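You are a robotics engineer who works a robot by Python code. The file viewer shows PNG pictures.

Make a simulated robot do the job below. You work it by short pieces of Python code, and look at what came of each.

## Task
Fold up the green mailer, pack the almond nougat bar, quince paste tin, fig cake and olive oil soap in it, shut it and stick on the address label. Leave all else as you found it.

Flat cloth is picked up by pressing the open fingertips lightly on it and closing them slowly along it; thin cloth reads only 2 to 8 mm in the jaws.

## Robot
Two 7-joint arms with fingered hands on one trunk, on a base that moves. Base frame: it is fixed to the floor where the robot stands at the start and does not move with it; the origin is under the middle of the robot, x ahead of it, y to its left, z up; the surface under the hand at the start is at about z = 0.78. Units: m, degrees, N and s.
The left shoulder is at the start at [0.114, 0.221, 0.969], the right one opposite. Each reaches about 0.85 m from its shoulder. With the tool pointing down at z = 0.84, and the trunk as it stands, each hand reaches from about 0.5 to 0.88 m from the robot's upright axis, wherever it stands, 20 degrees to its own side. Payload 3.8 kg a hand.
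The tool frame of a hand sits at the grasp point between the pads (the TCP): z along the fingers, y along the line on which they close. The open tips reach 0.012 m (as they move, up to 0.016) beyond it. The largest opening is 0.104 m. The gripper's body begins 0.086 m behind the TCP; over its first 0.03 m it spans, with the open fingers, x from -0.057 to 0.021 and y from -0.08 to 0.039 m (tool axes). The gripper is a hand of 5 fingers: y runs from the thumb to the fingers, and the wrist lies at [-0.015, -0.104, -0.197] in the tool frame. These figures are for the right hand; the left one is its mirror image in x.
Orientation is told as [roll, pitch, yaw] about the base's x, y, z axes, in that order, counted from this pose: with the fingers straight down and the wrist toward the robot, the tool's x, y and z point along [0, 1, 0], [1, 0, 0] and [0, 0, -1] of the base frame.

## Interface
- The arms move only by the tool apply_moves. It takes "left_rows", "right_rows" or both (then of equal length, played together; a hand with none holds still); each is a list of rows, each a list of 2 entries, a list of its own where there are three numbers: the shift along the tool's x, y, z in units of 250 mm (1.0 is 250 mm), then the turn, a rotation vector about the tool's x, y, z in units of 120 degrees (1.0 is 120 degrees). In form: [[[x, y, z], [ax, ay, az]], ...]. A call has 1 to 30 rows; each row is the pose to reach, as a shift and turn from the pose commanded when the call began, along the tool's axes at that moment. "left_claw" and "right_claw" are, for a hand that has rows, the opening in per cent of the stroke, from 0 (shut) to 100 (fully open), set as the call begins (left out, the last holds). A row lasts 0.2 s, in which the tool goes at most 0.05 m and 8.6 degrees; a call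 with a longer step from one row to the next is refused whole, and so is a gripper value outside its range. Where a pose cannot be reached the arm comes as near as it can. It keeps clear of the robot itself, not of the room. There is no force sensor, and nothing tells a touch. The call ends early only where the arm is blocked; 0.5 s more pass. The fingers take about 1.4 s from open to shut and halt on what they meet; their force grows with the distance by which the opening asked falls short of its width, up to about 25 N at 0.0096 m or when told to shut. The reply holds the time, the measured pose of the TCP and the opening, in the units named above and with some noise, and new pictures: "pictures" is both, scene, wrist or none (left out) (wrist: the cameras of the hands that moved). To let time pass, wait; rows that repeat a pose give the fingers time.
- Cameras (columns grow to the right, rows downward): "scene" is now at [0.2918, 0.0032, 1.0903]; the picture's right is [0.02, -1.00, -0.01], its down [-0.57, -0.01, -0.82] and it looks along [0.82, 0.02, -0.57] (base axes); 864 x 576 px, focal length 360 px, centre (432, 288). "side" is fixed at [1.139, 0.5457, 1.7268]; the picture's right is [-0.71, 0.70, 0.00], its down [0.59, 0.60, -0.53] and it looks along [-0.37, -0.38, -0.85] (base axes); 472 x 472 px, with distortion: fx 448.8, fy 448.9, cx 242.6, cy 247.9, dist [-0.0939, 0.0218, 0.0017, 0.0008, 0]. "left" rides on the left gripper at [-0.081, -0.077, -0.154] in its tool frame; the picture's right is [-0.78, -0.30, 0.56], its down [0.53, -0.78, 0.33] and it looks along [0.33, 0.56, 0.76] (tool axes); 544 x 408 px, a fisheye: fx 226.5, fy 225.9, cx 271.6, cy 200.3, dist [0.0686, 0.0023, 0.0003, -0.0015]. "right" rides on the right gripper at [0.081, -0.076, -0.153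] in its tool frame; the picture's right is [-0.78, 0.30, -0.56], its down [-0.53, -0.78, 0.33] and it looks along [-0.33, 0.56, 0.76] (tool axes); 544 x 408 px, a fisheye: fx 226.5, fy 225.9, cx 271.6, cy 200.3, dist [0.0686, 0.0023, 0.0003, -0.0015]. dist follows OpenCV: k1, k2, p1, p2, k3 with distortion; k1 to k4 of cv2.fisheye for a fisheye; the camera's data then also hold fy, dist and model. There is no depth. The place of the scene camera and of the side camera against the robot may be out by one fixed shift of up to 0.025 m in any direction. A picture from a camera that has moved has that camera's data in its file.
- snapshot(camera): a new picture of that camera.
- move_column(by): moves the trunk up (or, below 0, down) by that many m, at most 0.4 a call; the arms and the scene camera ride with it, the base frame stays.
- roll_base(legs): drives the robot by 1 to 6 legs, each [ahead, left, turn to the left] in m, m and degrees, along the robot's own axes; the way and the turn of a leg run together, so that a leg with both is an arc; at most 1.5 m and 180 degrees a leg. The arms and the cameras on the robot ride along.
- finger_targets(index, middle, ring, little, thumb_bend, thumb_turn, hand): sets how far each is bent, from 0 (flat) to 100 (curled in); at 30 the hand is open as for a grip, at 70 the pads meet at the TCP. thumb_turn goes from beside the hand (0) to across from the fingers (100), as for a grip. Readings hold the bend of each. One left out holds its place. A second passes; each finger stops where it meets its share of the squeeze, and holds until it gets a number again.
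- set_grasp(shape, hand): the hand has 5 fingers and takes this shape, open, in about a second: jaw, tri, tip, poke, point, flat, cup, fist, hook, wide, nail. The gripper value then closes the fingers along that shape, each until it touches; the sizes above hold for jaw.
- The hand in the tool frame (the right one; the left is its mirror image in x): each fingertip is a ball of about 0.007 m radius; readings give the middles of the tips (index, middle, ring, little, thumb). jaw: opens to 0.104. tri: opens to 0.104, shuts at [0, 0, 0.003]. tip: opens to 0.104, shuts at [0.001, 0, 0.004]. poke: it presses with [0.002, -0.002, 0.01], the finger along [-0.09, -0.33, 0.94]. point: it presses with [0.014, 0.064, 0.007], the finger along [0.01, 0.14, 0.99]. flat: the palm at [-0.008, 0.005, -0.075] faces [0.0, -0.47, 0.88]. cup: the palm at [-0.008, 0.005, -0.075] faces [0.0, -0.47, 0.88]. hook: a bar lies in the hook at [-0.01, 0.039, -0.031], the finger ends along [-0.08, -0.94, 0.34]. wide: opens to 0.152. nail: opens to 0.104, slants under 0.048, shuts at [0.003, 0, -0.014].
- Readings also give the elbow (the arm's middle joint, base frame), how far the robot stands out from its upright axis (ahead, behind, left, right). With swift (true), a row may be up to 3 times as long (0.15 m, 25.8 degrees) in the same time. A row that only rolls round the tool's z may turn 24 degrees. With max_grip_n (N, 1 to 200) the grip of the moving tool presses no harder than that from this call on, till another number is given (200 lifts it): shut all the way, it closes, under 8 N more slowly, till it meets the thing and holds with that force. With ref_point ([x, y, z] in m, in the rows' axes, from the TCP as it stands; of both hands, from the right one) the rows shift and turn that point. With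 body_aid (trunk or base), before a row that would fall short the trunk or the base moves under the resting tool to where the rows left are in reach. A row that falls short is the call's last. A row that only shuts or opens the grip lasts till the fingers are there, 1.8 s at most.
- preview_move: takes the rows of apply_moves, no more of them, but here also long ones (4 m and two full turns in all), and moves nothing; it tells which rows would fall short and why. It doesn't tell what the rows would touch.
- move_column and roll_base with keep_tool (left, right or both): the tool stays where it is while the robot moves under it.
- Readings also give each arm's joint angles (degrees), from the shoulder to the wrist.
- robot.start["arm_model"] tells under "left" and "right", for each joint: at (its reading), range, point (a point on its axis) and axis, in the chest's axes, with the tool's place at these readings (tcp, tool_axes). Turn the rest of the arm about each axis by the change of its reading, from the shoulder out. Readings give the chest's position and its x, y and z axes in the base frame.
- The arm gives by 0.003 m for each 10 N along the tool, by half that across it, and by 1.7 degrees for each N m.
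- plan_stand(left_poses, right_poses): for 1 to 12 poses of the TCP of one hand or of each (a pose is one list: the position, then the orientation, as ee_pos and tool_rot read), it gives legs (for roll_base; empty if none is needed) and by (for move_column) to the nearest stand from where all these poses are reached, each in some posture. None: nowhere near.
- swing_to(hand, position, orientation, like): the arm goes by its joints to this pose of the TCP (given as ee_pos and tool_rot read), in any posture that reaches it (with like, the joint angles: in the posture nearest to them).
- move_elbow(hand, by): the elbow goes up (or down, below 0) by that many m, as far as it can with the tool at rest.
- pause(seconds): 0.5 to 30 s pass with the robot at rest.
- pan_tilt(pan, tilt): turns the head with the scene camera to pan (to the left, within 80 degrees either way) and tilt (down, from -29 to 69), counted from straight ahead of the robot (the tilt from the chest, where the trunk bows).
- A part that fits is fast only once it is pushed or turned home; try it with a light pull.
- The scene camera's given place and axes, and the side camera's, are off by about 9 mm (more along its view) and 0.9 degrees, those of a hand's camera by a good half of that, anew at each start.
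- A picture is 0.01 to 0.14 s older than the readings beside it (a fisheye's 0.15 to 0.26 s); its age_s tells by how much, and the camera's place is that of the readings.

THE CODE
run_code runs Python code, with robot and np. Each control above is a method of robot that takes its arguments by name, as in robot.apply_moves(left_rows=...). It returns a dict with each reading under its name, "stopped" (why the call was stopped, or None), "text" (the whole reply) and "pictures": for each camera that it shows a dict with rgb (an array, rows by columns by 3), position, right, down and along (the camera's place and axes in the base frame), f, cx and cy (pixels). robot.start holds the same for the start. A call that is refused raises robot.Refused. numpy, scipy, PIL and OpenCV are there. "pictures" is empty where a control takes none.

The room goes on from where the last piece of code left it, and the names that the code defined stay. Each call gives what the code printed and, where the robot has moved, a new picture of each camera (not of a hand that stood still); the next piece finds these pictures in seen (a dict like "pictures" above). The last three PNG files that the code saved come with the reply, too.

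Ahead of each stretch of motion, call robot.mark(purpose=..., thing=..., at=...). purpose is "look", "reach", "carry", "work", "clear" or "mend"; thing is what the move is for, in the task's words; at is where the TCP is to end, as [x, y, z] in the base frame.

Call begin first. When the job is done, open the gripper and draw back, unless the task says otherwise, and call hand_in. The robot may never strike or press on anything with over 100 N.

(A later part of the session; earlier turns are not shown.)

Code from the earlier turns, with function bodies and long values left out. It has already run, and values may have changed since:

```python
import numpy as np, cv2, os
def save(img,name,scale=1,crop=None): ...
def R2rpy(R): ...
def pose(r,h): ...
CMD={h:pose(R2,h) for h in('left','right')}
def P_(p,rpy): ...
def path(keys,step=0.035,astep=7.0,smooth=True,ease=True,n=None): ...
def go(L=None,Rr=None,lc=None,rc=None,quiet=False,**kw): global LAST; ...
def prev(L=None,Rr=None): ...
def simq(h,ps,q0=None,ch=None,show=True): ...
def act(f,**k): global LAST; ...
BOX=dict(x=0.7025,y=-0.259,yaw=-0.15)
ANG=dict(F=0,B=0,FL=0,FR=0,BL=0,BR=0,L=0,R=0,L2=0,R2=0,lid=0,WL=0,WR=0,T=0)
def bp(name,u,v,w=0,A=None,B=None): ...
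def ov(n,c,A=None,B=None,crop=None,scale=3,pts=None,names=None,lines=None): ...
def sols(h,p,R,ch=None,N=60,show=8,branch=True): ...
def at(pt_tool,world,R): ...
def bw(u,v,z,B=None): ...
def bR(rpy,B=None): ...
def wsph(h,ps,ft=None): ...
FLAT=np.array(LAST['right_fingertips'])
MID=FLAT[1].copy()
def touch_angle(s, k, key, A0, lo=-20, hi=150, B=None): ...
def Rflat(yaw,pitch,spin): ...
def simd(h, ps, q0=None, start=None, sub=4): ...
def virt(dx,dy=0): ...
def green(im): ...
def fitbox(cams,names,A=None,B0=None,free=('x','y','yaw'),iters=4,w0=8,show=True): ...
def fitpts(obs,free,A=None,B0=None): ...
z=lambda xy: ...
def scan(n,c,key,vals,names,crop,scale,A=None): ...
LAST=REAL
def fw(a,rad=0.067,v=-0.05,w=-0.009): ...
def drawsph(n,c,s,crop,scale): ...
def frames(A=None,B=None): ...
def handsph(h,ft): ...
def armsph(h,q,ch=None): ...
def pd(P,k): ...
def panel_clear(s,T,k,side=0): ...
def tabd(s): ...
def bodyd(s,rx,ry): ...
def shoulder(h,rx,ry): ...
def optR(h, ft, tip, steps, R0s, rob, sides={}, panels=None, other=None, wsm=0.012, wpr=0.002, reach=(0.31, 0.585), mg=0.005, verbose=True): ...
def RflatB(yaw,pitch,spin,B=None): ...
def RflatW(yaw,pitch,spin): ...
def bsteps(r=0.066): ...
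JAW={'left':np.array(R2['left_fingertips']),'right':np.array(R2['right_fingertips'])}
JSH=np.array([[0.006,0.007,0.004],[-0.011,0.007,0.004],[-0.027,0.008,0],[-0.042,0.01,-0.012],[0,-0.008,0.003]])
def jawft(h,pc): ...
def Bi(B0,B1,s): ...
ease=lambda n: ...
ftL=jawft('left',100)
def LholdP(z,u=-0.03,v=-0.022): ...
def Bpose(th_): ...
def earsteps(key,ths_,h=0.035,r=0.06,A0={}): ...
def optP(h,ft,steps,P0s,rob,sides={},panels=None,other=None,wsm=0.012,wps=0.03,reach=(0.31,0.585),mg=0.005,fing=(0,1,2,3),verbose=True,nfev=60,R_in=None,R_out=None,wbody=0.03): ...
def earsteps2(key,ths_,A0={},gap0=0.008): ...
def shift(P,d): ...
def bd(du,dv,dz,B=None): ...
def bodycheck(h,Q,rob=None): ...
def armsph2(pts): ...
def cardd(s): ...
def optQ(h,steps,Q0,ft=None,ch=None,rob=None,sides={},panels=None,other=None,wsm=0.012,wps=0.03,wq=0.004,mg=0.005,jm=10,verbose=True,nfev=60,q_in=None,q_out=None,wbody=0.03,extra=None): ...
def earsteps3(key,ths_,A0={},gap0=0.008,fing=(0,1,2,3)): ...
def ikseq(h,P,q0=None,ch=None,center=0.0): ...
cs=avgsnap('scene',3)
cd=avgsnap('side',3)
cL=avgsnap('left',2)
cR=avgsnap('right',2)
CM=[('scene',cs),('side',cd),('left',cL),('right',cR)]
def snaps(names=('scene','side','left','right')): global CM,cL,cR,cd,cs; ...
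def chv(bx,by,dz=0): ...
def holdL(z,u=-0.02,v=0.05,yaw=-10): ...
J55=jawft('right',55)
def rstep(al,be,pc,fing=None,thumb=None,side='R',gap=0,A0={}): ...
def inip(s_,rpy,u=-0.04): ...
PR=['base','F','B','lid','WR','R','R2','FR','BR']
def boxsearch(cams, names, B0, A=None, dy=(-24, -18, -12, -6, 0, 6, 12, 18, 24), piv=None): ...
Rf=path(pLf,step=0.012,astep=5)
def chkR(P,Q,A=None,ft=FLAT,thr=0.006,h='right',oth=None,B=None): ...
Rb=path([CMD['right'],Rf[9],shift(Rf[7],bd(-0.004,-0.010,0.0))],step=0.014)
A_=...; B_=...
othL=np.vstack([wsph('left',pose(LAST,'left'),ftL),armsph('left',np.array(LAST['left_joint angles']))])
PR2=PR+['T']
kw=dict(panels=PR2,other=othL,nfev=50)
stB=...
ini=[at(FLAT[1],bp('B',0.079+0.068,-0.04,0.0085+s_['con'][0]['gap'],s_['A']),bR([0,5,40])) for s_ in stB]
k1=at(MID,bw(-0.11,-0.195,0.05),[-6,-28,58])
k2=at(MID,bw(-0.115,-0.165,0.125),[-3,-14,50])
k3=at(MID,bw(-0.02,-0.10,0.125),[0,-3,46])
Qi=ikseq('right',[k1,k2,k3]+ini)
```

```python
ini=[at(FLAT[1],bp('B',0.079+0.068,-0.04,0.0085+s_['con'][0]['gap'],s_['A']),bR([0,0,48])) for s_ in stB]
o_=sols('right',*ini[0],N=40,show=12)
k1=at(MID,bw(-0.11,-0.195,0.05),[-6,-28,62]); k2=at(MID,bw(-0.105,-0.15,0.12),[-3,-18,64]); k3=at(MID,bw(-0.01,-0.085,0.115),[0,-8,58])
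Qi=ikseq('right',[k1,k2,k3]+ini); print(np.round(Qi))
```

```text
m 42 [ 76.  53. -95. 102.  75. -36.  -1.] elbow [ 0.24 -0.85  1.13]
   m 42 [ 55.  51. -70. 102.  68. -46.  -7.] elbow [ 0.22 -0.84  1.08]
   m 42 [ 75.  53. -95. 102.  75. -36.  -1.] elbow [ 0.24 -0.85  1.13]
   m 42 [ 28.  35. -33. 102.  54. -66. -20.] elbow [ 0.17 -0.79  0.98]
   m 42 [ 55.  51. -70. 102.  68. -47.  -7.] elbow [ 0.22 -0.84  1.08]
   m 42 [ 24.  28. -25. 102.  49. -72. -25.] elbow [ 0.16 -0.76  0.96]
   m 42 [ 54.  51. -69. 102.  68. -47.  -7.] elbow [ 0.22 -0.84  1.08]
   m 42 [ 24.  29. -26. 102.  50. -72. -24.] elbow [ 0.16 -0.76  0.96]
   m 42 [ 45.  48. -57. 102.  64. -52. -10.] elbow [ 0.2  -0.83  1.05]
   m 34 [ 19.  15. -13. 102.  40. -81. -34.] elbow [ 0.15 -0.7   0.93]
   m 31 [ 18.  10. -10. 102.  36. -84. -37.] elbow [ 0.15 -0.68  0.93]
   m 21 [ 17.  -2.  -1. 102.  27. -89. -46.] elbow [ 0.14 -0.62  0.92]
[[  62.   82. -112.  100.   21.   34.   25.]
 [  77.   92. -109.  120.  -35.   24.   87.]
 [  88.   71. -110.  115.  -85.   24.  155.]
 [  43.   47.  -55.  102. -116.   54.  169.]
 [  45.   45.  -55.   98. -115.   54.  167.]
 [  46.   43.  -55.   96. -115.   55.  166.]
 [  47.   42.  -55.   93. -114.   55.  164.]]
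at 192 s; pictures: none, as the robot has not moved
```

```python
qR=np.array(LAST['right_joint angles'])
ini=[at(FLAT[1],bp('B',0.079+0.068,-0.04,0.0085+s_['con'][0]['gap'],s_['A']),RflatB(55,-8,-25)) for s_ in stB]
Qi=ikseq('right',ini,q0=[80,55,-100,100,-80,36,130]); print(np.round(Qi),R2rpy(ini[0][1]))
pB,qB=optQ('right',stB,Qi,ft=FLAT,sides={'B':1,'lid':1,'base':1,'WR':1},q_in=qR,wq=0.006,**kw)
```

```text
[[  77.   54. -103.  100. -113.   18.  157.]
 [  79.   52. -104.   97. -107.   18.  152.]
 [  80.   50. -105.   94. -102.   17.  148.]
 [  80.   48. -105.   91.  -98.   17.  144.]] [-23.0595  -5.4564  72.5785]
   0 [ 0.483 -0.479  0.819] [ 26. -14.  36.] q [  71.   54. -102.  100.  -64.   10.  159.] mid [ 0.154 -0.024] {'B': 2.5, 'BR': 2.0, 'e2': 2.0}
   1 [ 0.5   -0.486  0.814] [ 18. -18.  40.] q [ 66.  54. -95.  99. -78.  10. 163.] ring [ 0.153 -0.049] {'B': 1.7}
   2 [ 0.523 -0.506  0.809] [  3. -16.  51.] q [ 65.  53. -91.  97. -94.  16. 164.] ring [ 0.153 -0.053] {'B': 3.3, 'lid': 2.1, 'e2': 3.3}
   3 [ 0.58  -0.556  0.813] [-29. -12.  70.] q [  61.   54.  -86.   95. -125.   13.  159.] mid [ 0.153 -0.057] {'lid': 5.3, 'e2': 4.9}
  cost 148.3 turn 58
at 192 s; pictures: none, as the robot has not moved
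```

```python
AB=[dict(B=92),dict(B=92),dict(B=83,lid=-4,WR=-2),dict(B=75,lid=-7,WR=-3)]
stB=[dict(A=a_,con=[dict(panel='WR',side=1,reg=(0.195,0.225,-0.135,-0.118),fing=(0,1,2),gap=0.015 if i_==0 else 0)]) for i_,a_ in enumerate(AB)]
k1=at(MID,bw(-0.105,-0.19,0.052),[-6,-33,58]); k2=at(MID,bw(-0.11,-0.15,0.125),[-3,-33,45])
ini=[at(FLAT[1],bp('WR',0.22,-0.125,0.0085+s_['con'][0]['gap'],s_['A']),bR([0,-30,32])) for s_ in stB]
Qi=ikseq('right',[k1,k2]+ini); print(np.round(Qi))
pB,qB=optQ('right',stB,Qi[2:],ft=FLAT,sides={'B':1,'lid':1,'base':1,'WR':1},q_in=qR,wq=0.005,**kw)
```

```text
[[  54.   79. -108.   99.   34.   37.   13.]
 [  52.   91. -103.  125.   70.   24.  -18.]
 [  68.   70. -100.  112.  132.   12.  -61.]
 [  69.   68. -100.  110.  133.   11.  -61.]
 [  69.   64.  -99.  104.  133.    9.  -60.]
 [  68.   61.  -96.   99.  131.    7.  -58.]]
   0 [ 0.508 -0.579  0.847] [  3. -31.  33.] q [  67.   70. -101.  112.  128.   16.  -55.] mid [ 0.215 -0.135] {}
   1 [ 0.523 -0.578  0.85 ] [  2. -30.  33.] q [  68.   68. -100.  110.  133.   14.  -59.] mid [ 0.216 -0.135] {}
   2 [ 0.551 -0.579  0.855] [  2. -30.  35.] q [ 69.  65. -99. 105. 134.  10. -59.] mid [ 0.221 -0.135] {}
   3 [ 0.576 -0.579  0.855] [  1. -30.  36.] q [ 69.  62. -97.  99. 133.   5. -57.] mid [ 0.225 -0.135] {}
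  cost 27.0 turn 4
at 192 s; pictures: none, as the robot has not moved
```

```python
for rpy_ in ([0,-38,32],[0,-36,42],[-10,-36,42],[10,-38,35]):
    PP=[at(FLAT[1],bp('WR',0.228,-0.132,0.0085+s_['con'][0]['gap'],s_['A']),bR(rpy_)) for s_ in stB]
    k2=at(MID,bw(-0.11,-0.15,0.13),[-3,-36,50]); k3=at(MID,bw(-0.02,-0.135,0.15),bR(rpy_))
    Pp=path([CMD['right'],k1,k2,k3,PP[0]],step=0.03,astep=6); print(rpy_); Q=simq('right',Pp+PP[1:]); chkR(Pp,Q,oth=othL); chkR(PP[1:],Q[len(Pp):],A=lambda i:AB[i+1],oth=othL)
```

```text
[0, -38, 32]
right worst 0.0001 0.0 min [  54.   59. -109.   88.   28.   15.  -33.] max [ 64.  89. -95. 123.  98.  41.  21.] end [ 64.  59. -95.  94.  85.  15. -13.]
11 ['R2:palm+ 6'] tab 124 body 149 other 119 card 665
12 ['R2:palm+ -3'] tab 116 body 166 other 115 card 664
0 ['WR:ring+ -2', 'R2:palm+ -4'] tab 113 body 180 other 112 card 663
1 ['WR:ring+ -1', 'R2:wrist+ -17'] tab 110 body 206 other 111 card 663
2 ['WR:ring+ -1', 'R2:wrist+ -22'] tab 102 body 229 other 116 card 661
[0, -36, 42]
right worst 0.0000 0.0 min [  54.   57. -109.   85.   28.   17.   -1.] max [ 76.  89. -99. 121.  54.  41.  34.] end [  76.   57. -108.   85.   41.   21.   34.]
11 ['R2:palm+ 6'] tab 124 body 184 other 139 card 669
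12 ['R2:palm+ 2'] tab 118 body 199 other 154 card 668
0 ['WR:ring+ -6', 'R2:palm+ 1'] tab 116 body 211 other 152 card 667
1 ['WR:ring+ -5', 'R2:palm+ -1'] tab 114 body 236 other 154 card 667
2 ['WR:ring+ -5', 'R2:palm+ -5'] tab 108 body 257 other 158 card 667
[-10, -36, 42]
right worst 0.0001 0.0 min [  54.   59. -108.   88.   28.   14.  -34.] max [ 69.  89. -95. 122.  90.  41.  21.] end [  69.   59. -100.   92.   73.   14.   -8.]
12 ['R2:palm+ 3'] tab 117 body 178 other 133 card 666
0 ['WR:ring+ -4', 'R2:palm+ 1'] tab 114 body 191 other 131 card 665
1 ['WR:ring+ -2', 'R2:wrist+ -7'] tab 112 body 217 other 131 card 665
2 ['WR:ring+ -1', 'R2:wrist+ -10'] tab 107 body 239 other 135 card 665
[10, -38, 35]
right worst 0.0000 0.0 min [  54.   56. -109.   84.   28.   21.    0.] max [  74.   89. -100.  121.   54.   41.   39.] end [  74.   56. -106.   84.   42.   25.   39.]
10 ['R2:palm+ -0'] tab 129 body 166 other 122 card 671
11 ['R2:palm+ -2'] tab 122 body 181 other 137 card 669
12 ['R2:palm+ -5'] tab 115 body 196 other 151 card 668
0 ['WR:ring+ -5', 'R2:palm+ -6'] tab 112 body 209 other 149 card 667
1 ['WR:ring+ -5', 'R2:palm+ -6'] tab 105 body 233 other 150 card 666
2 ['WR:ring+ -5', 'R2:palm+ -10'] tab 98 body 255 other 155 card 666
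at 192 s; pictures: none, as the robot has not moved
```

```python
rpy_=[0,-34,42]; AB=[dict(B=92),dict(B=92),dict(B=84,lid=-5,WR=-2),dict(B=76,lid=-9,WR=-4)]
PP=[at(FLAT[2],bp('WR',0.243,-0.142,0.0085+g_,a_),bR(rpy_)) for a_,g_ in zip(AB,[0.015,0,0,0])]
k1=at(MID,bw(-0.105,-0.19,0.055),[-6,-34,60]); k2=at(MID,bw(-0.108,-0.15,0.135),[-3,-34,52]); k3=at(MID,bw(-0.02,-0.128,0.163),bR(rpy_))
Pp=path([CMD['right'],k1,k2,k3,PP[0]],step=0.03,astep=6); Pq=path(PP,step=0.013); Q=simq('right',Pp+Pq); chkR(Pp,Q,oth=othL); chkR(PP[1:],[Q[len(Pp)],Q[-4],Q[-1]],A=lambda i:AB[i+1],oth=othL)
r_p=prev(None,Pp+Pq)
if 'every row is in reach' in r_p['text']:
    robot.mark(purpose='mend',thing='green mailer (back wall)',at=[float(x) for x in Pq[-1][0]])
    ok=go(None,Pp+Pq); snaps()
    A_,B_=fitbox(CM,['L2','L','R2','R','lid','T','WL','WR','BL','F','FL'],A=AB[-1],free=('x','y','yaw','B','lid','WR'),w0=12)
    save(ov('scene',cs,A_,B_,scale=2.5),'a.png'); save(ov('side',cd,A_,B_,scale=4),'b.png'); save(ov('left',cL,A_,B_,scale=2),'c.png')
```

```text
right worst 0.0000 0.0 min [  56.   57. -111.   87.   28.   12.    8.] max [ 81.  91. -99. 123.  52.  42.  35.] end [  81.   57. -111.   90.   42.   16.   35.]
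0 ['WR:ring+ 0'] tab 137 body 198 other 138 card 655
1 ['WR:ring+ 0'] tab 136 body 222 other 138 card 654
2 ['WR:ring+ 1'] tab 129 body 247 other 143 card 654
every row is in reach
right fingertips at the last pose, as now bent (base frame): [[0.624, -0.514, 0.941], [0.649, -0.523, 0.942], [0.658, -0.544, 0.94], [0.658, -0.578, 0.937], [0.574, -0.529, 0.936]]
NOTE ["right joints allow a turn about the tool's z of: [10.0, -270.0]"]
left [ 0.4352 -0.3726  0.7968] [0.4, 2.3, -3.9] err mm [ 2.1  2.6 11.1] 2.8deg w 0.1028 jaw q [ 36.  33. -66. 115.  10. -81.  65.]
right [ 0.5888 -0.5729  0.8646] [0.0, -34.0, 47.2] err mm [-0.1 -0.8 -0.9] 0.1deg w 0.0 flat q [  81.   57. -111.   90.   42.   16.   35.]
t 196.2 stopped None
{'x': 0.5215, 'y': -0.4138, 'yaw': 4.9652, 'B': 71.2468, 'lid': -0.7087, 'WR': 0.2429} n 619 med 0.64
scene crop (242, 11, 626, 333) scale 2.5
side crop (62, 19, 279, 190) scale 4
left crop (2, 0, 506, 354) scale 2
at 196 s; pictures: scene, right, side, a.png, b.png, c.png
```

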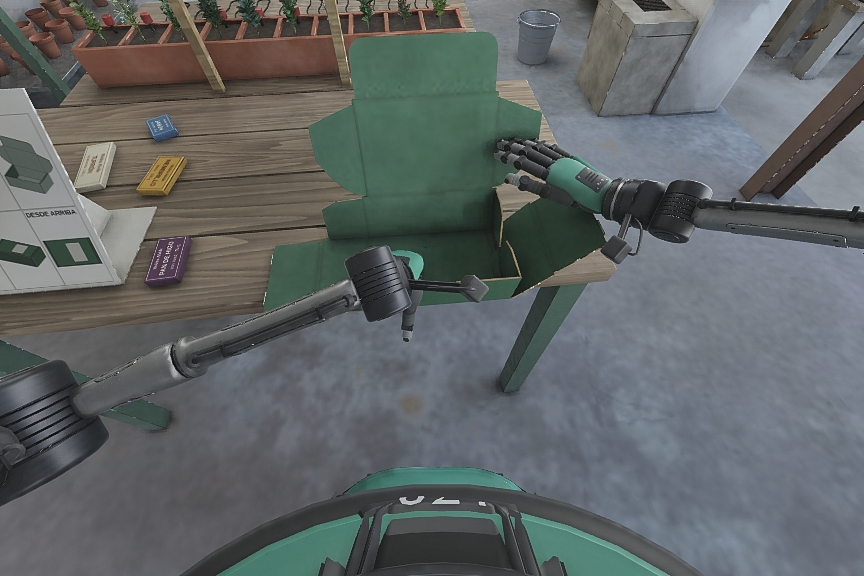

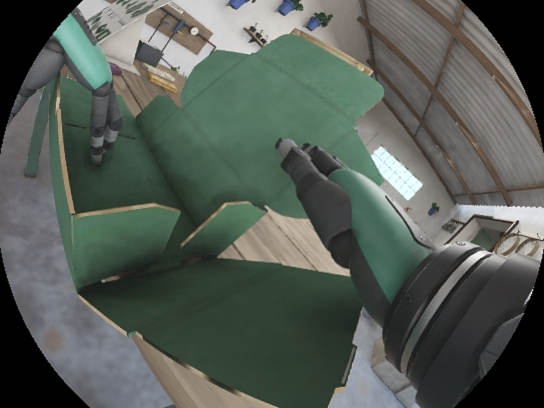

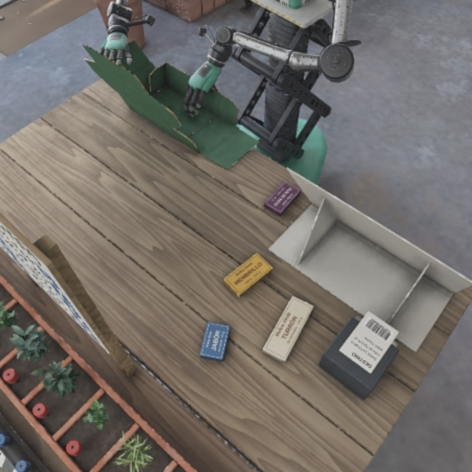

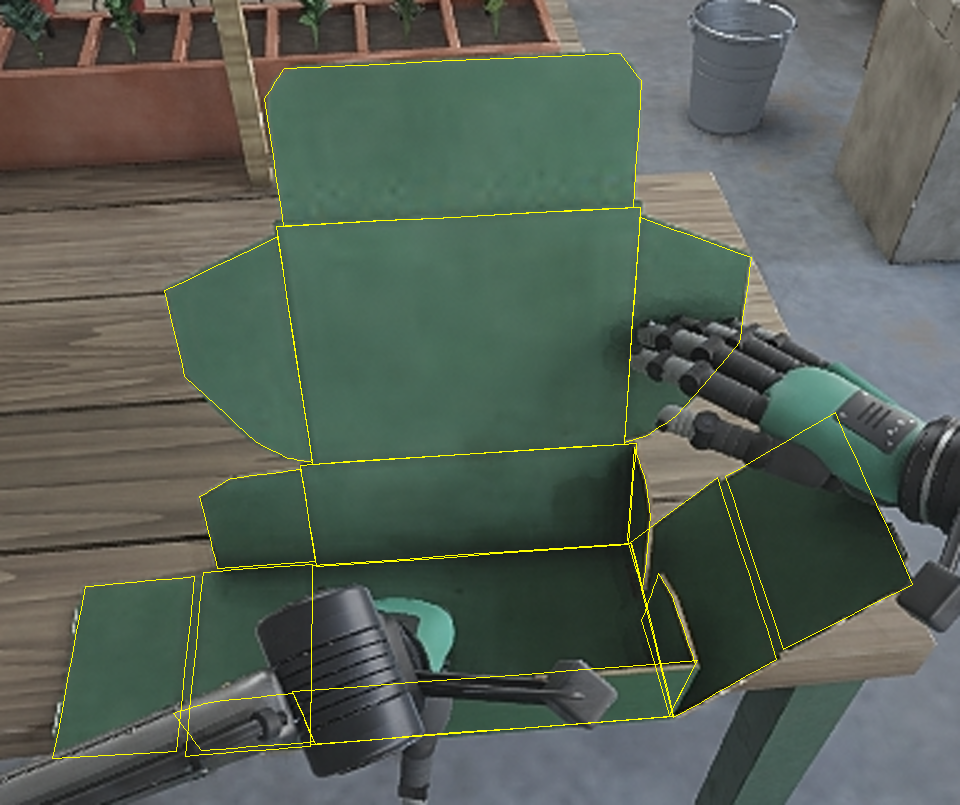

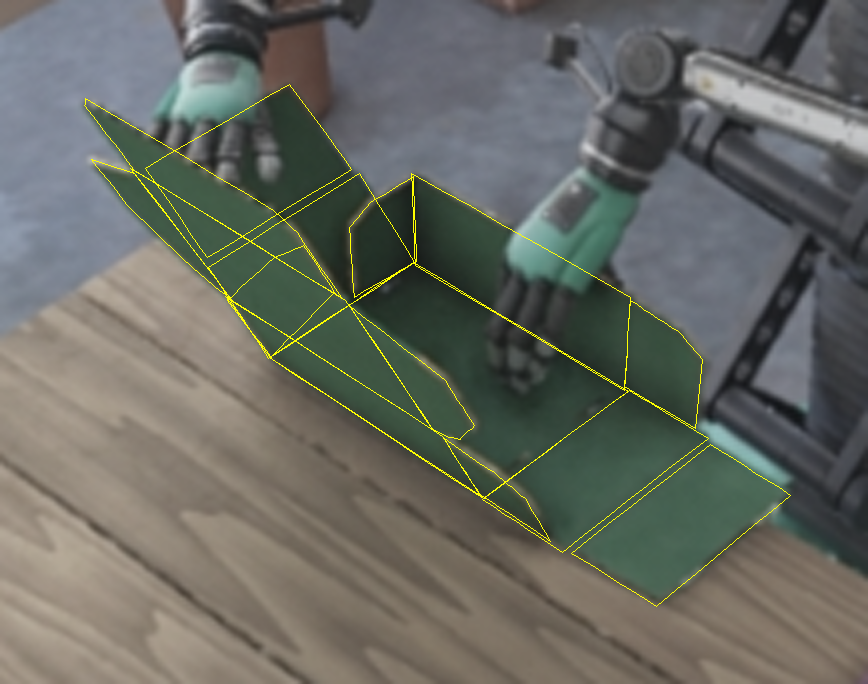

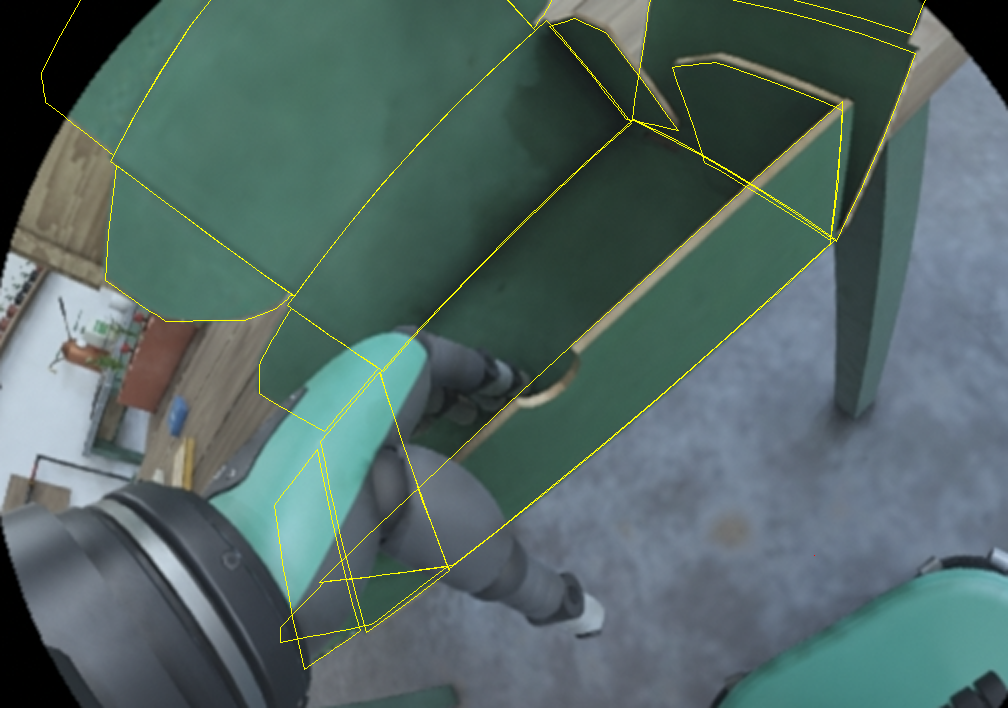

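```python
BOX.update({k:B_[k] for k in('x','y','yaw')})
kk=at(MID,bw(0.0,-0.17,0.185),bR([0,-38,48]))
Rb=path([CMD['right'],shift(PP[1],bd(0,-0.004,0.006)),kk],step=0.022); Q=simq('right',Rb); chkR(Rb[3:],Q[3:],oth=othL)
robot.mark(purpose='clear',thing='green mailer (back wall)',at=[float(x) for x in Rb[-1][0]])
ok=go(None,Rb); snaps()
A_,B_=fitbox(CM,['L2','L','R2','R','lid','T','WL','WR','BL','F','FL'],A={'B':84},free=('x','y','yaw','B','lid'),w0=14)
save(ov('scene',cs,A_,B_,scale=2.5),'a.png'); save(ov('side',cd,A_,B_,scale=4),'b.png'); save(ov('right',cR,A_,B_,scale=2),'c.png')
```

```text
right worst 0.0000 0.0 min [  77.   61. -119.   94.   27.   12.   28.] max [  86.   79. -106.  106.   44.   29.   40.] end [  86.   79. -119.  105.   27.   29.   40.]
NOTE ["right joints allow a turn about the tool's z of: [20.0, -260.0]"]
left [ 0.4353 -0.3726  0.7968] [0.4, 2.3, -3.9] err mm [ 2.2  2.6 11.1] 2.8deg w 0.1029 jaw q [ 36.  33. -66. 114.  10. -81.  65.]
right [ 0.4825 -0.6338  0.8866] [0.0, -37.8, 52.8] err mm [-1.9  0.3 -0.6] 0.3deg w 0.0 flat q [  86.   79. -119.  105.   28.   28.   39.]
t 198.8 stopped None
{'x': 0.5212, 'y': -0.4139, 'yaw': 4.9186, 'B': 86.1829, 'lid': -1.5328} n 672 med 0.62
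scene crop (243, 26, 626, 334) scale 2.5
side crop (77, 4, 279, 190) scale 4
right crop (91, 37, 375, 274) scale 2
at 199 s; pictures: scene, right, side, a.png, b.png, c.png
```

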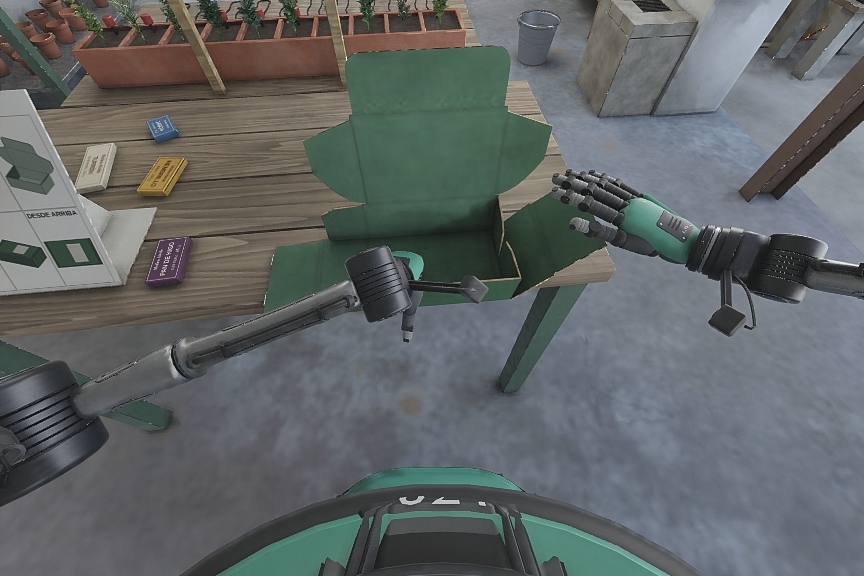

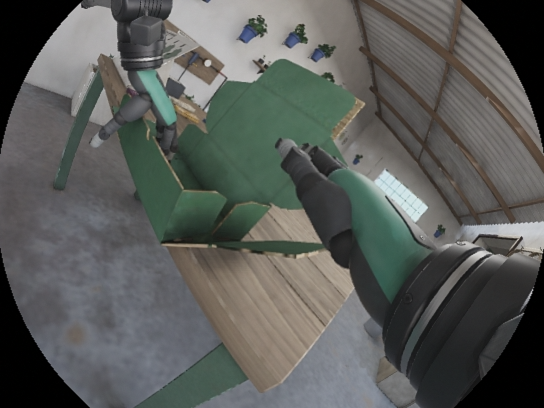

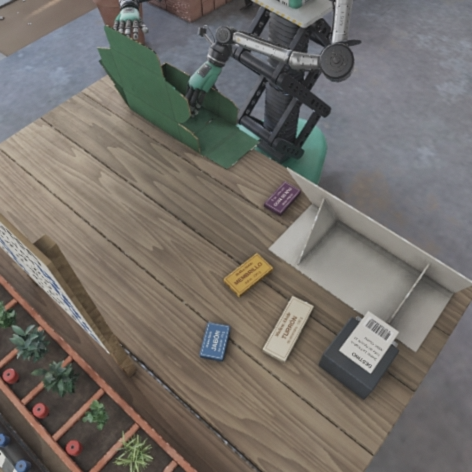

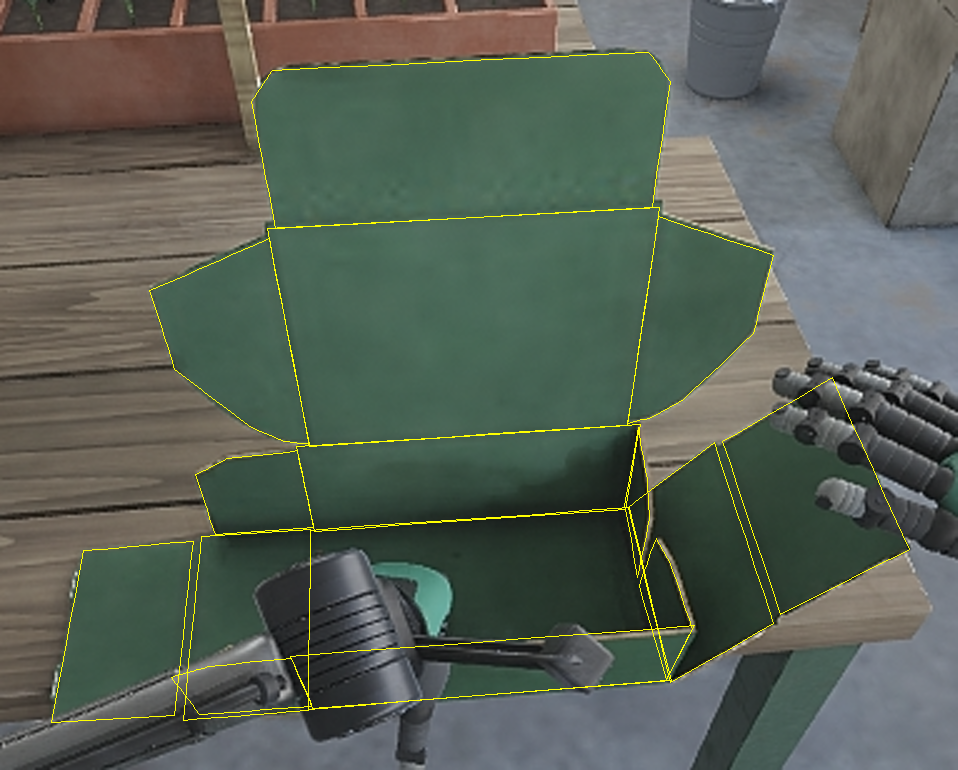

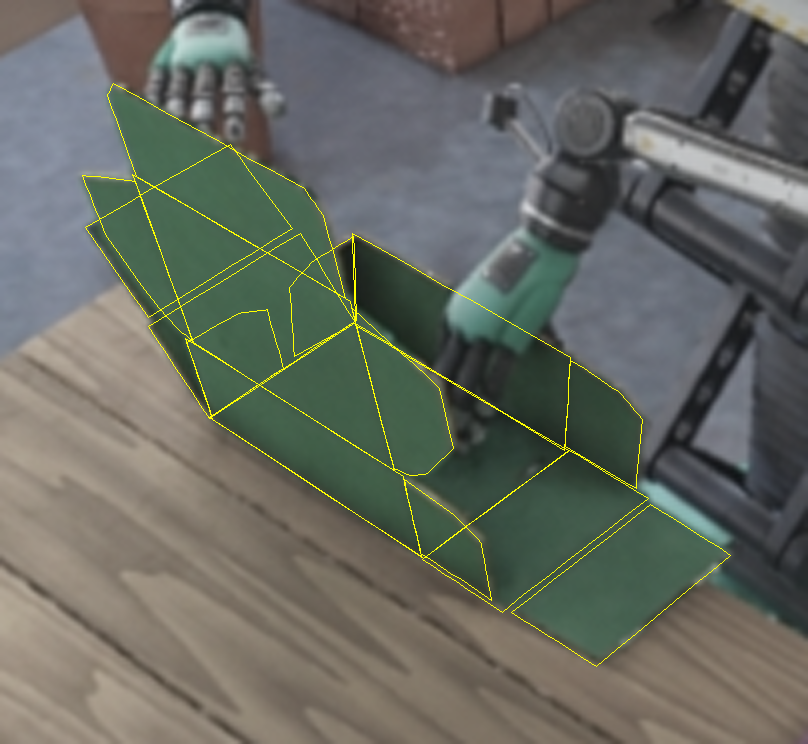

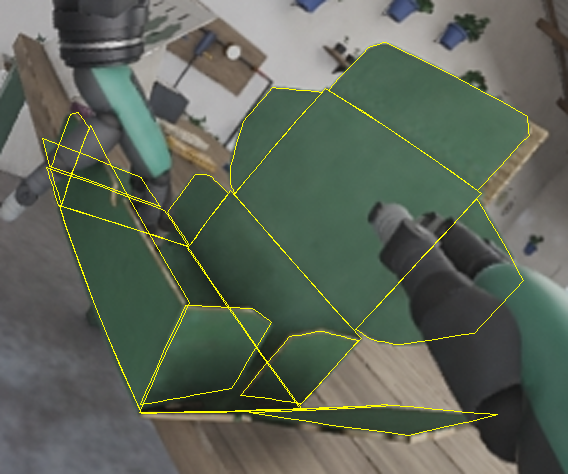

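```python
BOX.update({k:B_[k] for k in('x','y','yaw')}); ANG.update(B=86.2,lid=-1.5)
def rstep(al,be,pc,fing=None,thumb=None,side='R',gap=0.0012,A0={},ur=(-0.045,0.02)):
    sg=-1 if side=='R' else 1; h='right' if side=='R' else 'left'; con=[]
    if fing: con.append(dict(panel=side+'2',reg=(ur[0],ur[1],sg*(0.2125+fing[0]),sg*(0.2125+fing[1])),fing=(0,1,2),gap=gap))
    if thumb: con.append(dict(panel=side,reg=(ur[0]+0.008,ur[1],sg*(0.1235+thumb[0]),sg*(0.1235+thumb[1])),fing=(4,),gap=gap*0.3))
    return dict(A={**A0,side:al,side+'2':be},ft=jawft(h,pc),con=con,pc=pc,sides={side:-1,side+'2':-1} if be<80 else {},skip=('F'+side,'B'+side) if be>100 else ())
def rollsteps(side):
    return [rstep(74,0,55,(0.03,0.06),side=side),rstep(90,14,55,(0.035,0.065),(0.05,0.072),side=side),rstep(90,38,55,(0.04,0.065),(0.05,0.072),side=side),rstep(90,64,55,(0.042,0.065),(0.05,0.072),side=side),
      rstep(90,92,55,(0.045,0.066),(0.045,0.07),side=side),rstep(90,120,55,(0.05,0.068),(0.035,0.07),side=side),rstep(90,146,36,(0.05,0.068),(0.03,0.06),side=side),rstep(90,163,22,(0.048,0.065),(0.028,0.05),side=side),rstep(90,178,10,(0.046,0.06),(0.025,0.045),side=side)]
stRoll=rollsteps('R')
ini=[inip(s_,r_,-0.025) for s_,r_ in zip(stRoll,[[5,-72,75],[5,-72,75],[3,-64,78],[3,-52,80],[2,-37,84],[2,-25,86],[2,-15,88],[2,-10,90],[2,-8,90]])]
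Qi=ikseq('right',ini,q0=[45,50,-68,59,0,83,53]); print(np.round(Qi))
pRoll,qRoll=optQ('right',stRoll,Qi,sides={'base':1},**kw)
```

```text
[[ 46.  39. -68.  42.   2.  95.  57.]
 [ 45.  42. -68.  56.   3.  84.  56.]
 [ 47.  46. -71.  65.  -2.  75.  58.]
 [ 53.  49. -75.  72. -10.  65.  65.]
 [ 61.  49. -83.  77. -23.  58.  75.]
 [ 68.  48. -90.  78. -33.  54.  84.]
 [ 74.  46. -96.  79. -42.  52.  91.]
 [ 76.  44. -98.  78. -46.  53.  94.]
 [ 78.  45. -99.  78. -48.  53.  95.]]
   0 [ 0.477 -0.602  0.875] [ 23. -74.  64.] q [ 44.  40. -68.  44.   5.  97.  60.] mid [-0.043 -0.256] {}
   1 [ 0.502 -0.549  0.891] [ 32. -75.  52.] q [ 43.  39. -67.  53.   8.  85.  60.] mid [-0.013 -0.262] thumb [-0.037 -0.196] {'R2': 1.5}
   2 [ 0.5   -0.539  0.886] [ 10. -62.  76.] q [ 48.  46. -71.  63.  -2.  74.  62.] idx [-0.031 -0.261] thumb [-0.037 -0.193] {}
   3 [ 0.499 -0.53   0.877] [  4. -48.  84.] q [ 55.  49. -77.  71. -13.  64.  68.] mid [-0.017 -0.255] thumb [-0.037 -0.187] {}
   4 [ 0.498 -0.524  0.863] [  1. -35.  90.] q [ 62.  50. -83.  76. -24.  59.  75.] idx [-0.036 -0.257] thumb [-0.036 -0.178] {}
   5 [ 0.495 -0.52   0.842] [ -0. -25.  93.] q [ 68.  48. -89.  77. -33.  55.  81.] mid [-0.024 -0.265] thumb [-0.037 -0.162] {}
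   6 [ 0.493 -0.526  0.831] [  0. -16.  96.] q [ 73.  46. -94.  78. -41.  55.  87.] mid [-0.027 -0.262] thumb [-0.037 -0.159] {}
   7 [ 0.494 -0.531  0.826] [  1. -10.  98.] q [ 77.  45. -98.  78. -46.  55.  92.] mid [-0.028 -0.26 ] thumb [-0.037 -0.159] {}
   8 [ 0.494 -0.537  0.823] [ 1. -8. 99.] q [ 78.  45. -99.  78. -48.  56.  93.] mid [-0.028 -0.258] thumb [-0.037 -0.159] {'R2': 1.2}
  cost 31.9 turn 77
at 199 s; pictures: none, as the robot has not moved
```

```python
def tabd(s):
    a=np.radians(5.2); u=(s[:,0]-0.4726)*np.cos(a)+(s[:,1]+0.30)*np.sin(a); v=-(s[:,0]-0.513)*np.sin(a)+(s[:,1]+0.745)*np.cos(a)
    D=np.stack([-u,-v,np.maximum(s[:,2]-0.7805,0.70-s[:,2])],1); return np.linalg.norm(np.maximum(D,0),axis=1)+np.minimum(D.max(1),0)-s[:,3]
stA=[rstep(49.3,-7.7,55,(0.055,0.075),gap=0.008,ur=(-0.06,0.0)),rstep(61,-5,55,(0.04,0.07),ur=(-0.06,0.0))]
ini=[inip(s_,r_,-0.04) for s_,r_ in zip(stA,[[10,-72,55],[10,-72,60]])]
Qi=np.vstack([ikseq('right',ini[::-1],q0=qRoll[0])[::-1],qRoll])
stAll=stA+stRoll
pAll,qAll=optQ('right',stAll,Qi,sides={'base':1},**{**kw,'nfev':40})
```

```text
0 [ 0.47  -0.685  0.855] [ -7. -70.  86.] q [ 43.  44. -67.  36.   3. 103.  52.] mid [-0.06  -0.288] {}
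   1 [ 0.468 -0.644  0.871] [ -6. -71.  89.] q [ 43.  45. -67.  45.   2.  99.  53.] mid [-0.06  -0.271] {}
   2 [ 0.478 -0.605  0.878] [  4. -74.  82.] q [ 44.  42. -68.  47.   3.  96.  56.] mid [-0.045 -0.26 ] {}
   3 [ 0.5   -0.549  0.891] [ 23. -76.  61.] q [ 43.  38. -67.  52.   7.  87.  58.] mid [-0.016 -0.263] thumb [-0.037 -0.196] {'R2': 1.6}
   4 [ 0.501 -0.539  0.885] [  7. -63.  79.] q [ 48.  44. -71.  61.  -2.  77.  61.] idx [-0.032 -0.26 ] thumb [-0.036 -0.192] {}
   5 [ 0.5   -0.531  0.876] [  3. -49.  86.] q [ 55.  48. -76.  68. -13.  68.  67.] mid [-0.017 -0.255] thumb [-0.035 -0.186] {}
   6 [ 0.499 -0.523  0.863] [  1. -36.  91.] q [ 63.  49. -83.  74. -24.  61.  75.] idx [-0.035 -0.257] thumb [-0.034 -0.178] {}
   7 [ 0.494 -0.52   0.842] [  1. -26.  94.] q [ 68.  47. -89.  75. -32.  58.  81.] mid [-0.024 -0.265] thumb [-0.037 -0.162] {}
   8 [ 0.494 -0.526  0.831] [  2. -17.  97.] q [ 73.  45. -94.  76. -40.  58.  87.] mid [-0.027 -0.262] thumb [-0.037 -0.159] {}
   9 [ 0.494 -0.531  0.827] [  3. -11.  98.] q [ 77.  43. -98.  76. -45.  58.  92.] mid [-0.028 -0.26 ] thumb [-0.037 -0.159] {}
   10 [ 0.494 -0.537  0.824] [ 3. -8. 99.] q [ 78.  43. -99.  76. -47.  58.  93.] mid [-0.027 -0.258] thumb [-0.037 -0.159] {'R2': 1.2}
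  cost 35.9 turn 87
at 199 s; pictures: none, as the robot has not moved
```

```python
kS=P_([0.455,-0.705,0.893],[-5,-60,76])
P1=path([CMD['right'],P_([0.462,-0.68,0.90],[-2,-48,64]),kS],step=0.025,astep=6)
P2=path([kS,shift(pAll[0],bd(-0.003,-0.014,0.004)),pAll[0]],step=0.011,astep=3)
Q=simq('right',P1+P2); chkR(P1,Q,oth=othL); chkR(P2,Q[len(P1):],ft=lambda i:jawft('right',max(55,100-14*i)),oth=othL); print(len(P1),len(P2))
r_p=prev(None,P1+P2+path(pAll[:5]))
if 'every row is in reach' in r_p['text']:
    robot.mark(purpose='reach',thing='green mailer (right side wall)',at=[float(x) for x in pAll[0][0]])
    ok=go(None,P1,quiet=True); act(robot.set_grasp,shape='jaw',hand='right'); ok=go(None,P2,rc=55,max_grip_n=25); snaps(); print(np.round(LAST['right_fingertips'],4),J55)
    A_,B_=fitbox(CM,['L2','L','R2','R','lid','T','WL','WR','BL','F','FL'],free=('x','y','yaw','R','R2'))
    save(ov('scene',cs,A_,B_,scale=3,crop=(400,120,760,360)),'a.png'); save(ov('right',cR,A_,B_,scale=2,crop=(0,0,544,408)),'c.png')
```

```text
right worst 0.0001 0.0 min [  60.   44. -121.   34.   23.   36.   37.] max [  86.   80. -118.  102.   39.  109.   42.] end [  61.   44. -118.   36.   39.  107.   40.]
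6 7
every row is in reach
right fingertips at the last pose, as now bent (base frame): [[0.496, -0.517, 0.982], [0.52, -0.51, 0.988], [0.541, -0.518, 0.98], [0.56, -0.541, 0.965], [0.464, -0.552, 0.959]]
NOTE ["right joints allow a turn about the tool's z of: [280.0, -360.0]"]
NOTE ["right joints allow a turn about the tool's z of: [120.0, -10.0]"]
left [ 0.4353 -0.3727  0.7968] [0.4, 2.2, -3.9] err mm [ 2.2  2.5 11.1] 2.9deg w 0.103 jaw q [ 36.  33. -66. 114.  10. -81.  65.]
right [ 0.4679 -0.6849  0.8559] [-7.2, -69.1, 86.5] err mm [-2.   0.3  0.7] 0.5deg w 0.0575 jaw q [  60.   44. -114.   36.   36.  106.   41.]
t 203.1 stopped None
[[ 0.0052  0.0342  0.0043]
 [-0.0111  0.0354  0.0036]
 [-0.0277  0.0363 -0.0002]
 [-0.0434  0.0392 -0.0127]
 [ 0.0007 -0.0354  0.0026]] [[ 0.0059  0.0353  0.0072]
 [-0.0108  0.0356  0.0078]
 [-0.0277  0.0361  0.0039]
 [-0.0426  0.0357 -0.0117]
 [ 0.0004 -0.0364  0.0059]]
{'x': 0.5218, 'y': -0.4139, 'yaw': 4.9105, 'R': 49.0403, 'R2': -7.6071} n 650 med 0.85
scene crop (400, 120, 760, 360) scale 3
right crop (0, 0, 544, 408) scale 2
at 203 s; pictures: scene, right, side, a.png, c.png
```

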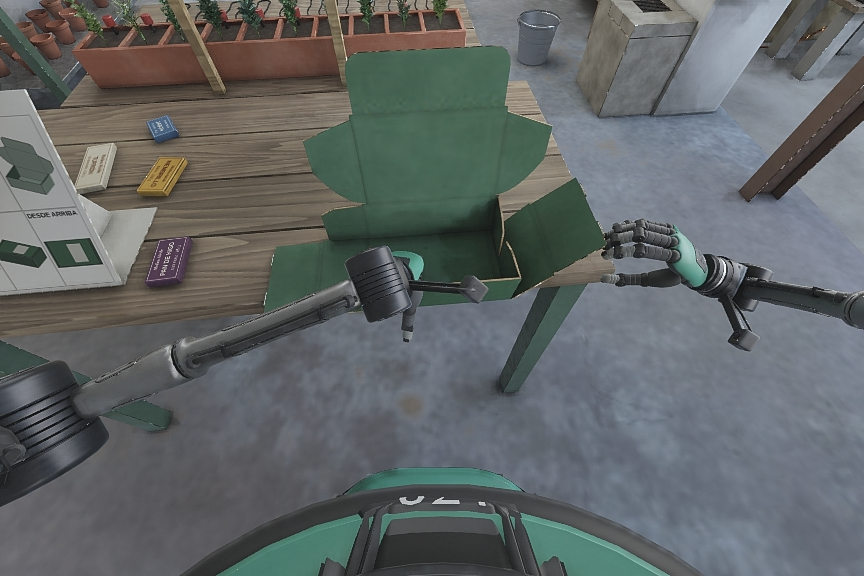

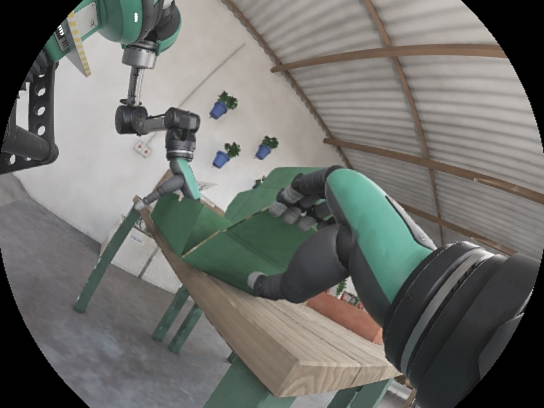

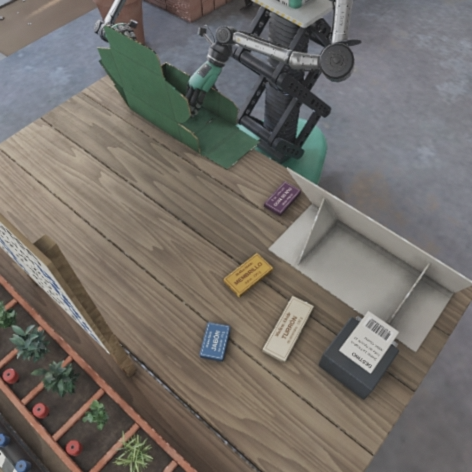

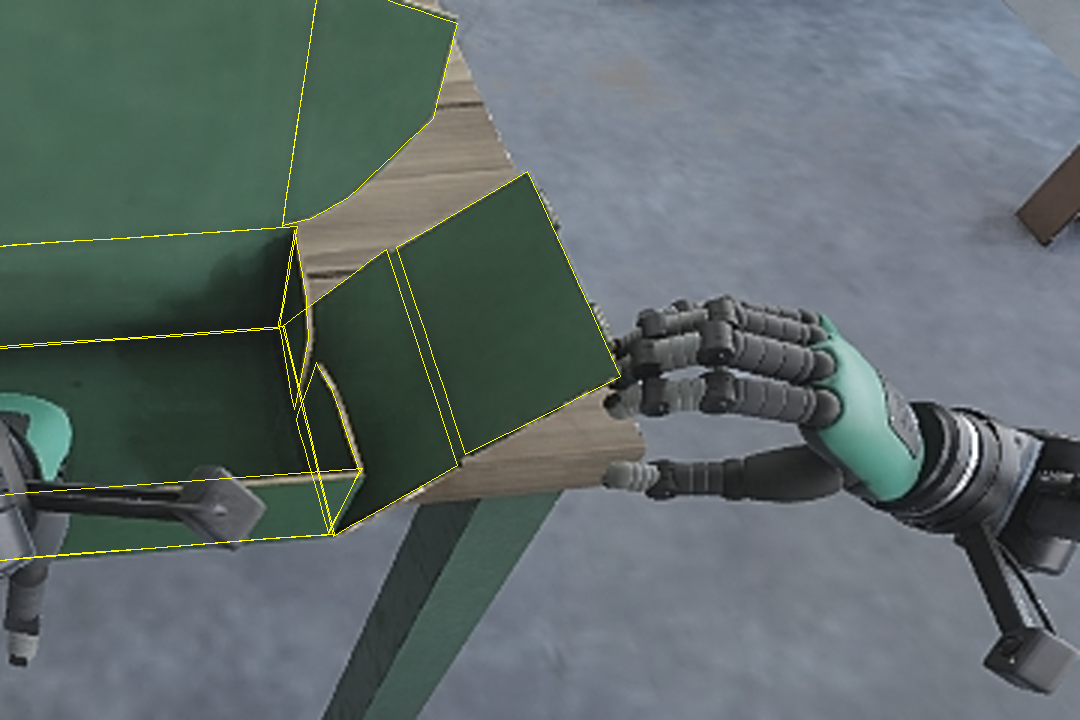

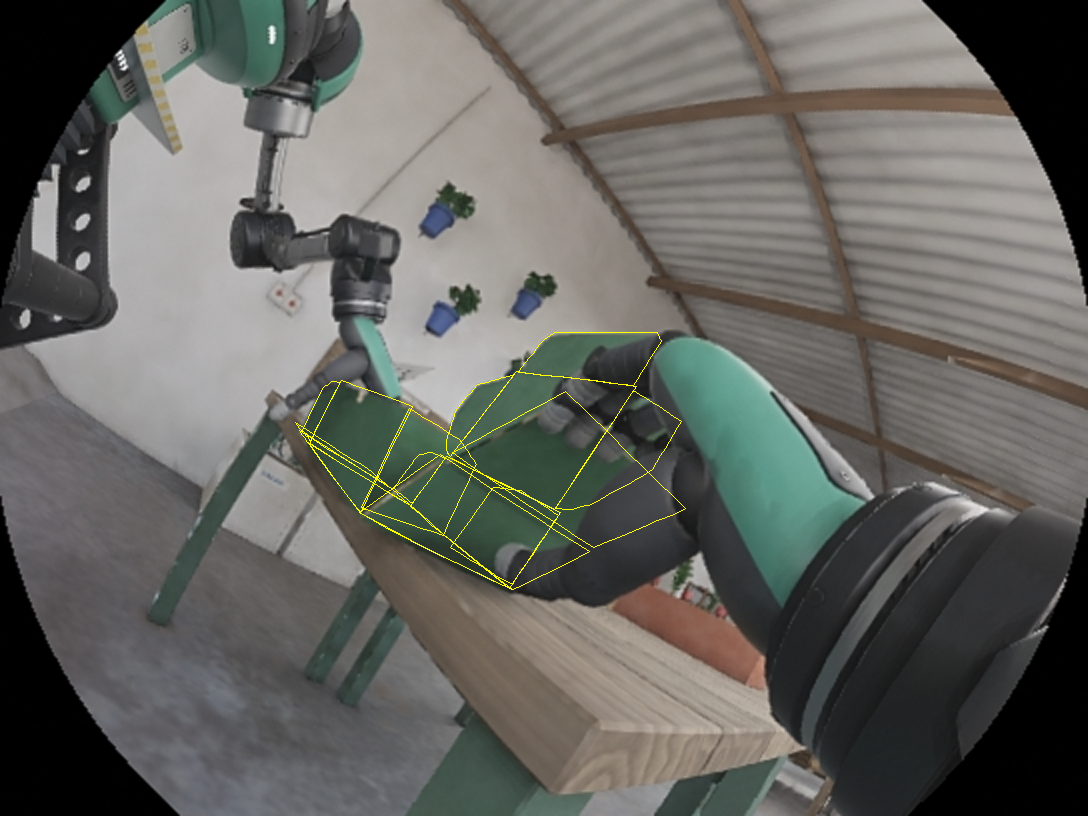

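```python
def jawft(h,pc):
    sh=JSH*([-1,1,1] if h=='left' else 1); t=pc/100; return sh*(1-t)+JAW[h]*t
print(jawft('right',55))
pA=[(p_+R_@np.array([0,0,0.0035]),R_) for p_,R_ in pAll]
P3=path([CMD['right']]+pA[1:5],step=0.016,astep=5); print(len(P3))
robot.mark(purpose='work',thing='green mailer (right side wall)',at=[float(x) for x in pA[-1][0]])
ok=go(None,P3); snaps(); print(np.round(LAST['right_fingertips'],4))
A_,B_=fitbox(CM,['L2','L','R2','R','lid','T','WL','WR','BL','F','FL'],A={'R':90,'R2':38},free=('x','y','yaw','R','R2'))
save(ov('scene',cs,A_,B_,scale=4,crop=(400,120,660,340)),'a.png'); save(ov('right',cR,A_,B_,scale=3,crop=(100,60,420,330)),'b.png'); save(ov('left',cL,A_,B_,scale=3,crop=(220,0,544,220)),'c.png')
```

```text
[[ 0.0059  0.0353  0.0032]
 [-0.0108  0.0356  0.0039]
 [-0.0277  0.0361 -0.0001]
 [-0.0426  0.0357 -0.0157]
 [ 0.0004 -0.0364  0.002 ]]
15
NOTE ["right joints allow a turn about the tool's z of: [90.0, -220.0]"]
left [ 0.4354 -0.3729  0.797 ] [0.4, 2.1, -4.0] err mm [ 2.3  2.3 11.3] 3.0deg w 0.1031 jaw q [ 36.  33. -66. 114.  10. -81.  65.]
right [ 0.5021 -0.5369  0.8844] [7.0, -63.3, 79.7] err mm [ 1.5 -1.1  0.7] 0.3deg w 0.0594 jaw q [  75.   42. -120.   60.   33.   81.   44.]
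t 206.6 stopped None
[[ 0.0066  0.0382  0.0047]
 [-0.0111  0.0354  0.0036]
 [-0.0277  0.0363 -0.0002]
 [-0.0434  0.0392 -0.0127]
 [ 0.0009 -0.0367  0.0026]]
{'x': 0.5212, 'y': -0.415, 'yaw': 5.2026, 'R': 90.5716, 'R2': 32.6829} n 605 med 0.63
scene crop (400, 120, 660, 340) scale 4
right crop (100, 60, 420, 330) scale 3
left crop (220, 0, 544, 220) scale 3
at 207 s; pictures: scene, right, side, a.png, b.png, c.png
```

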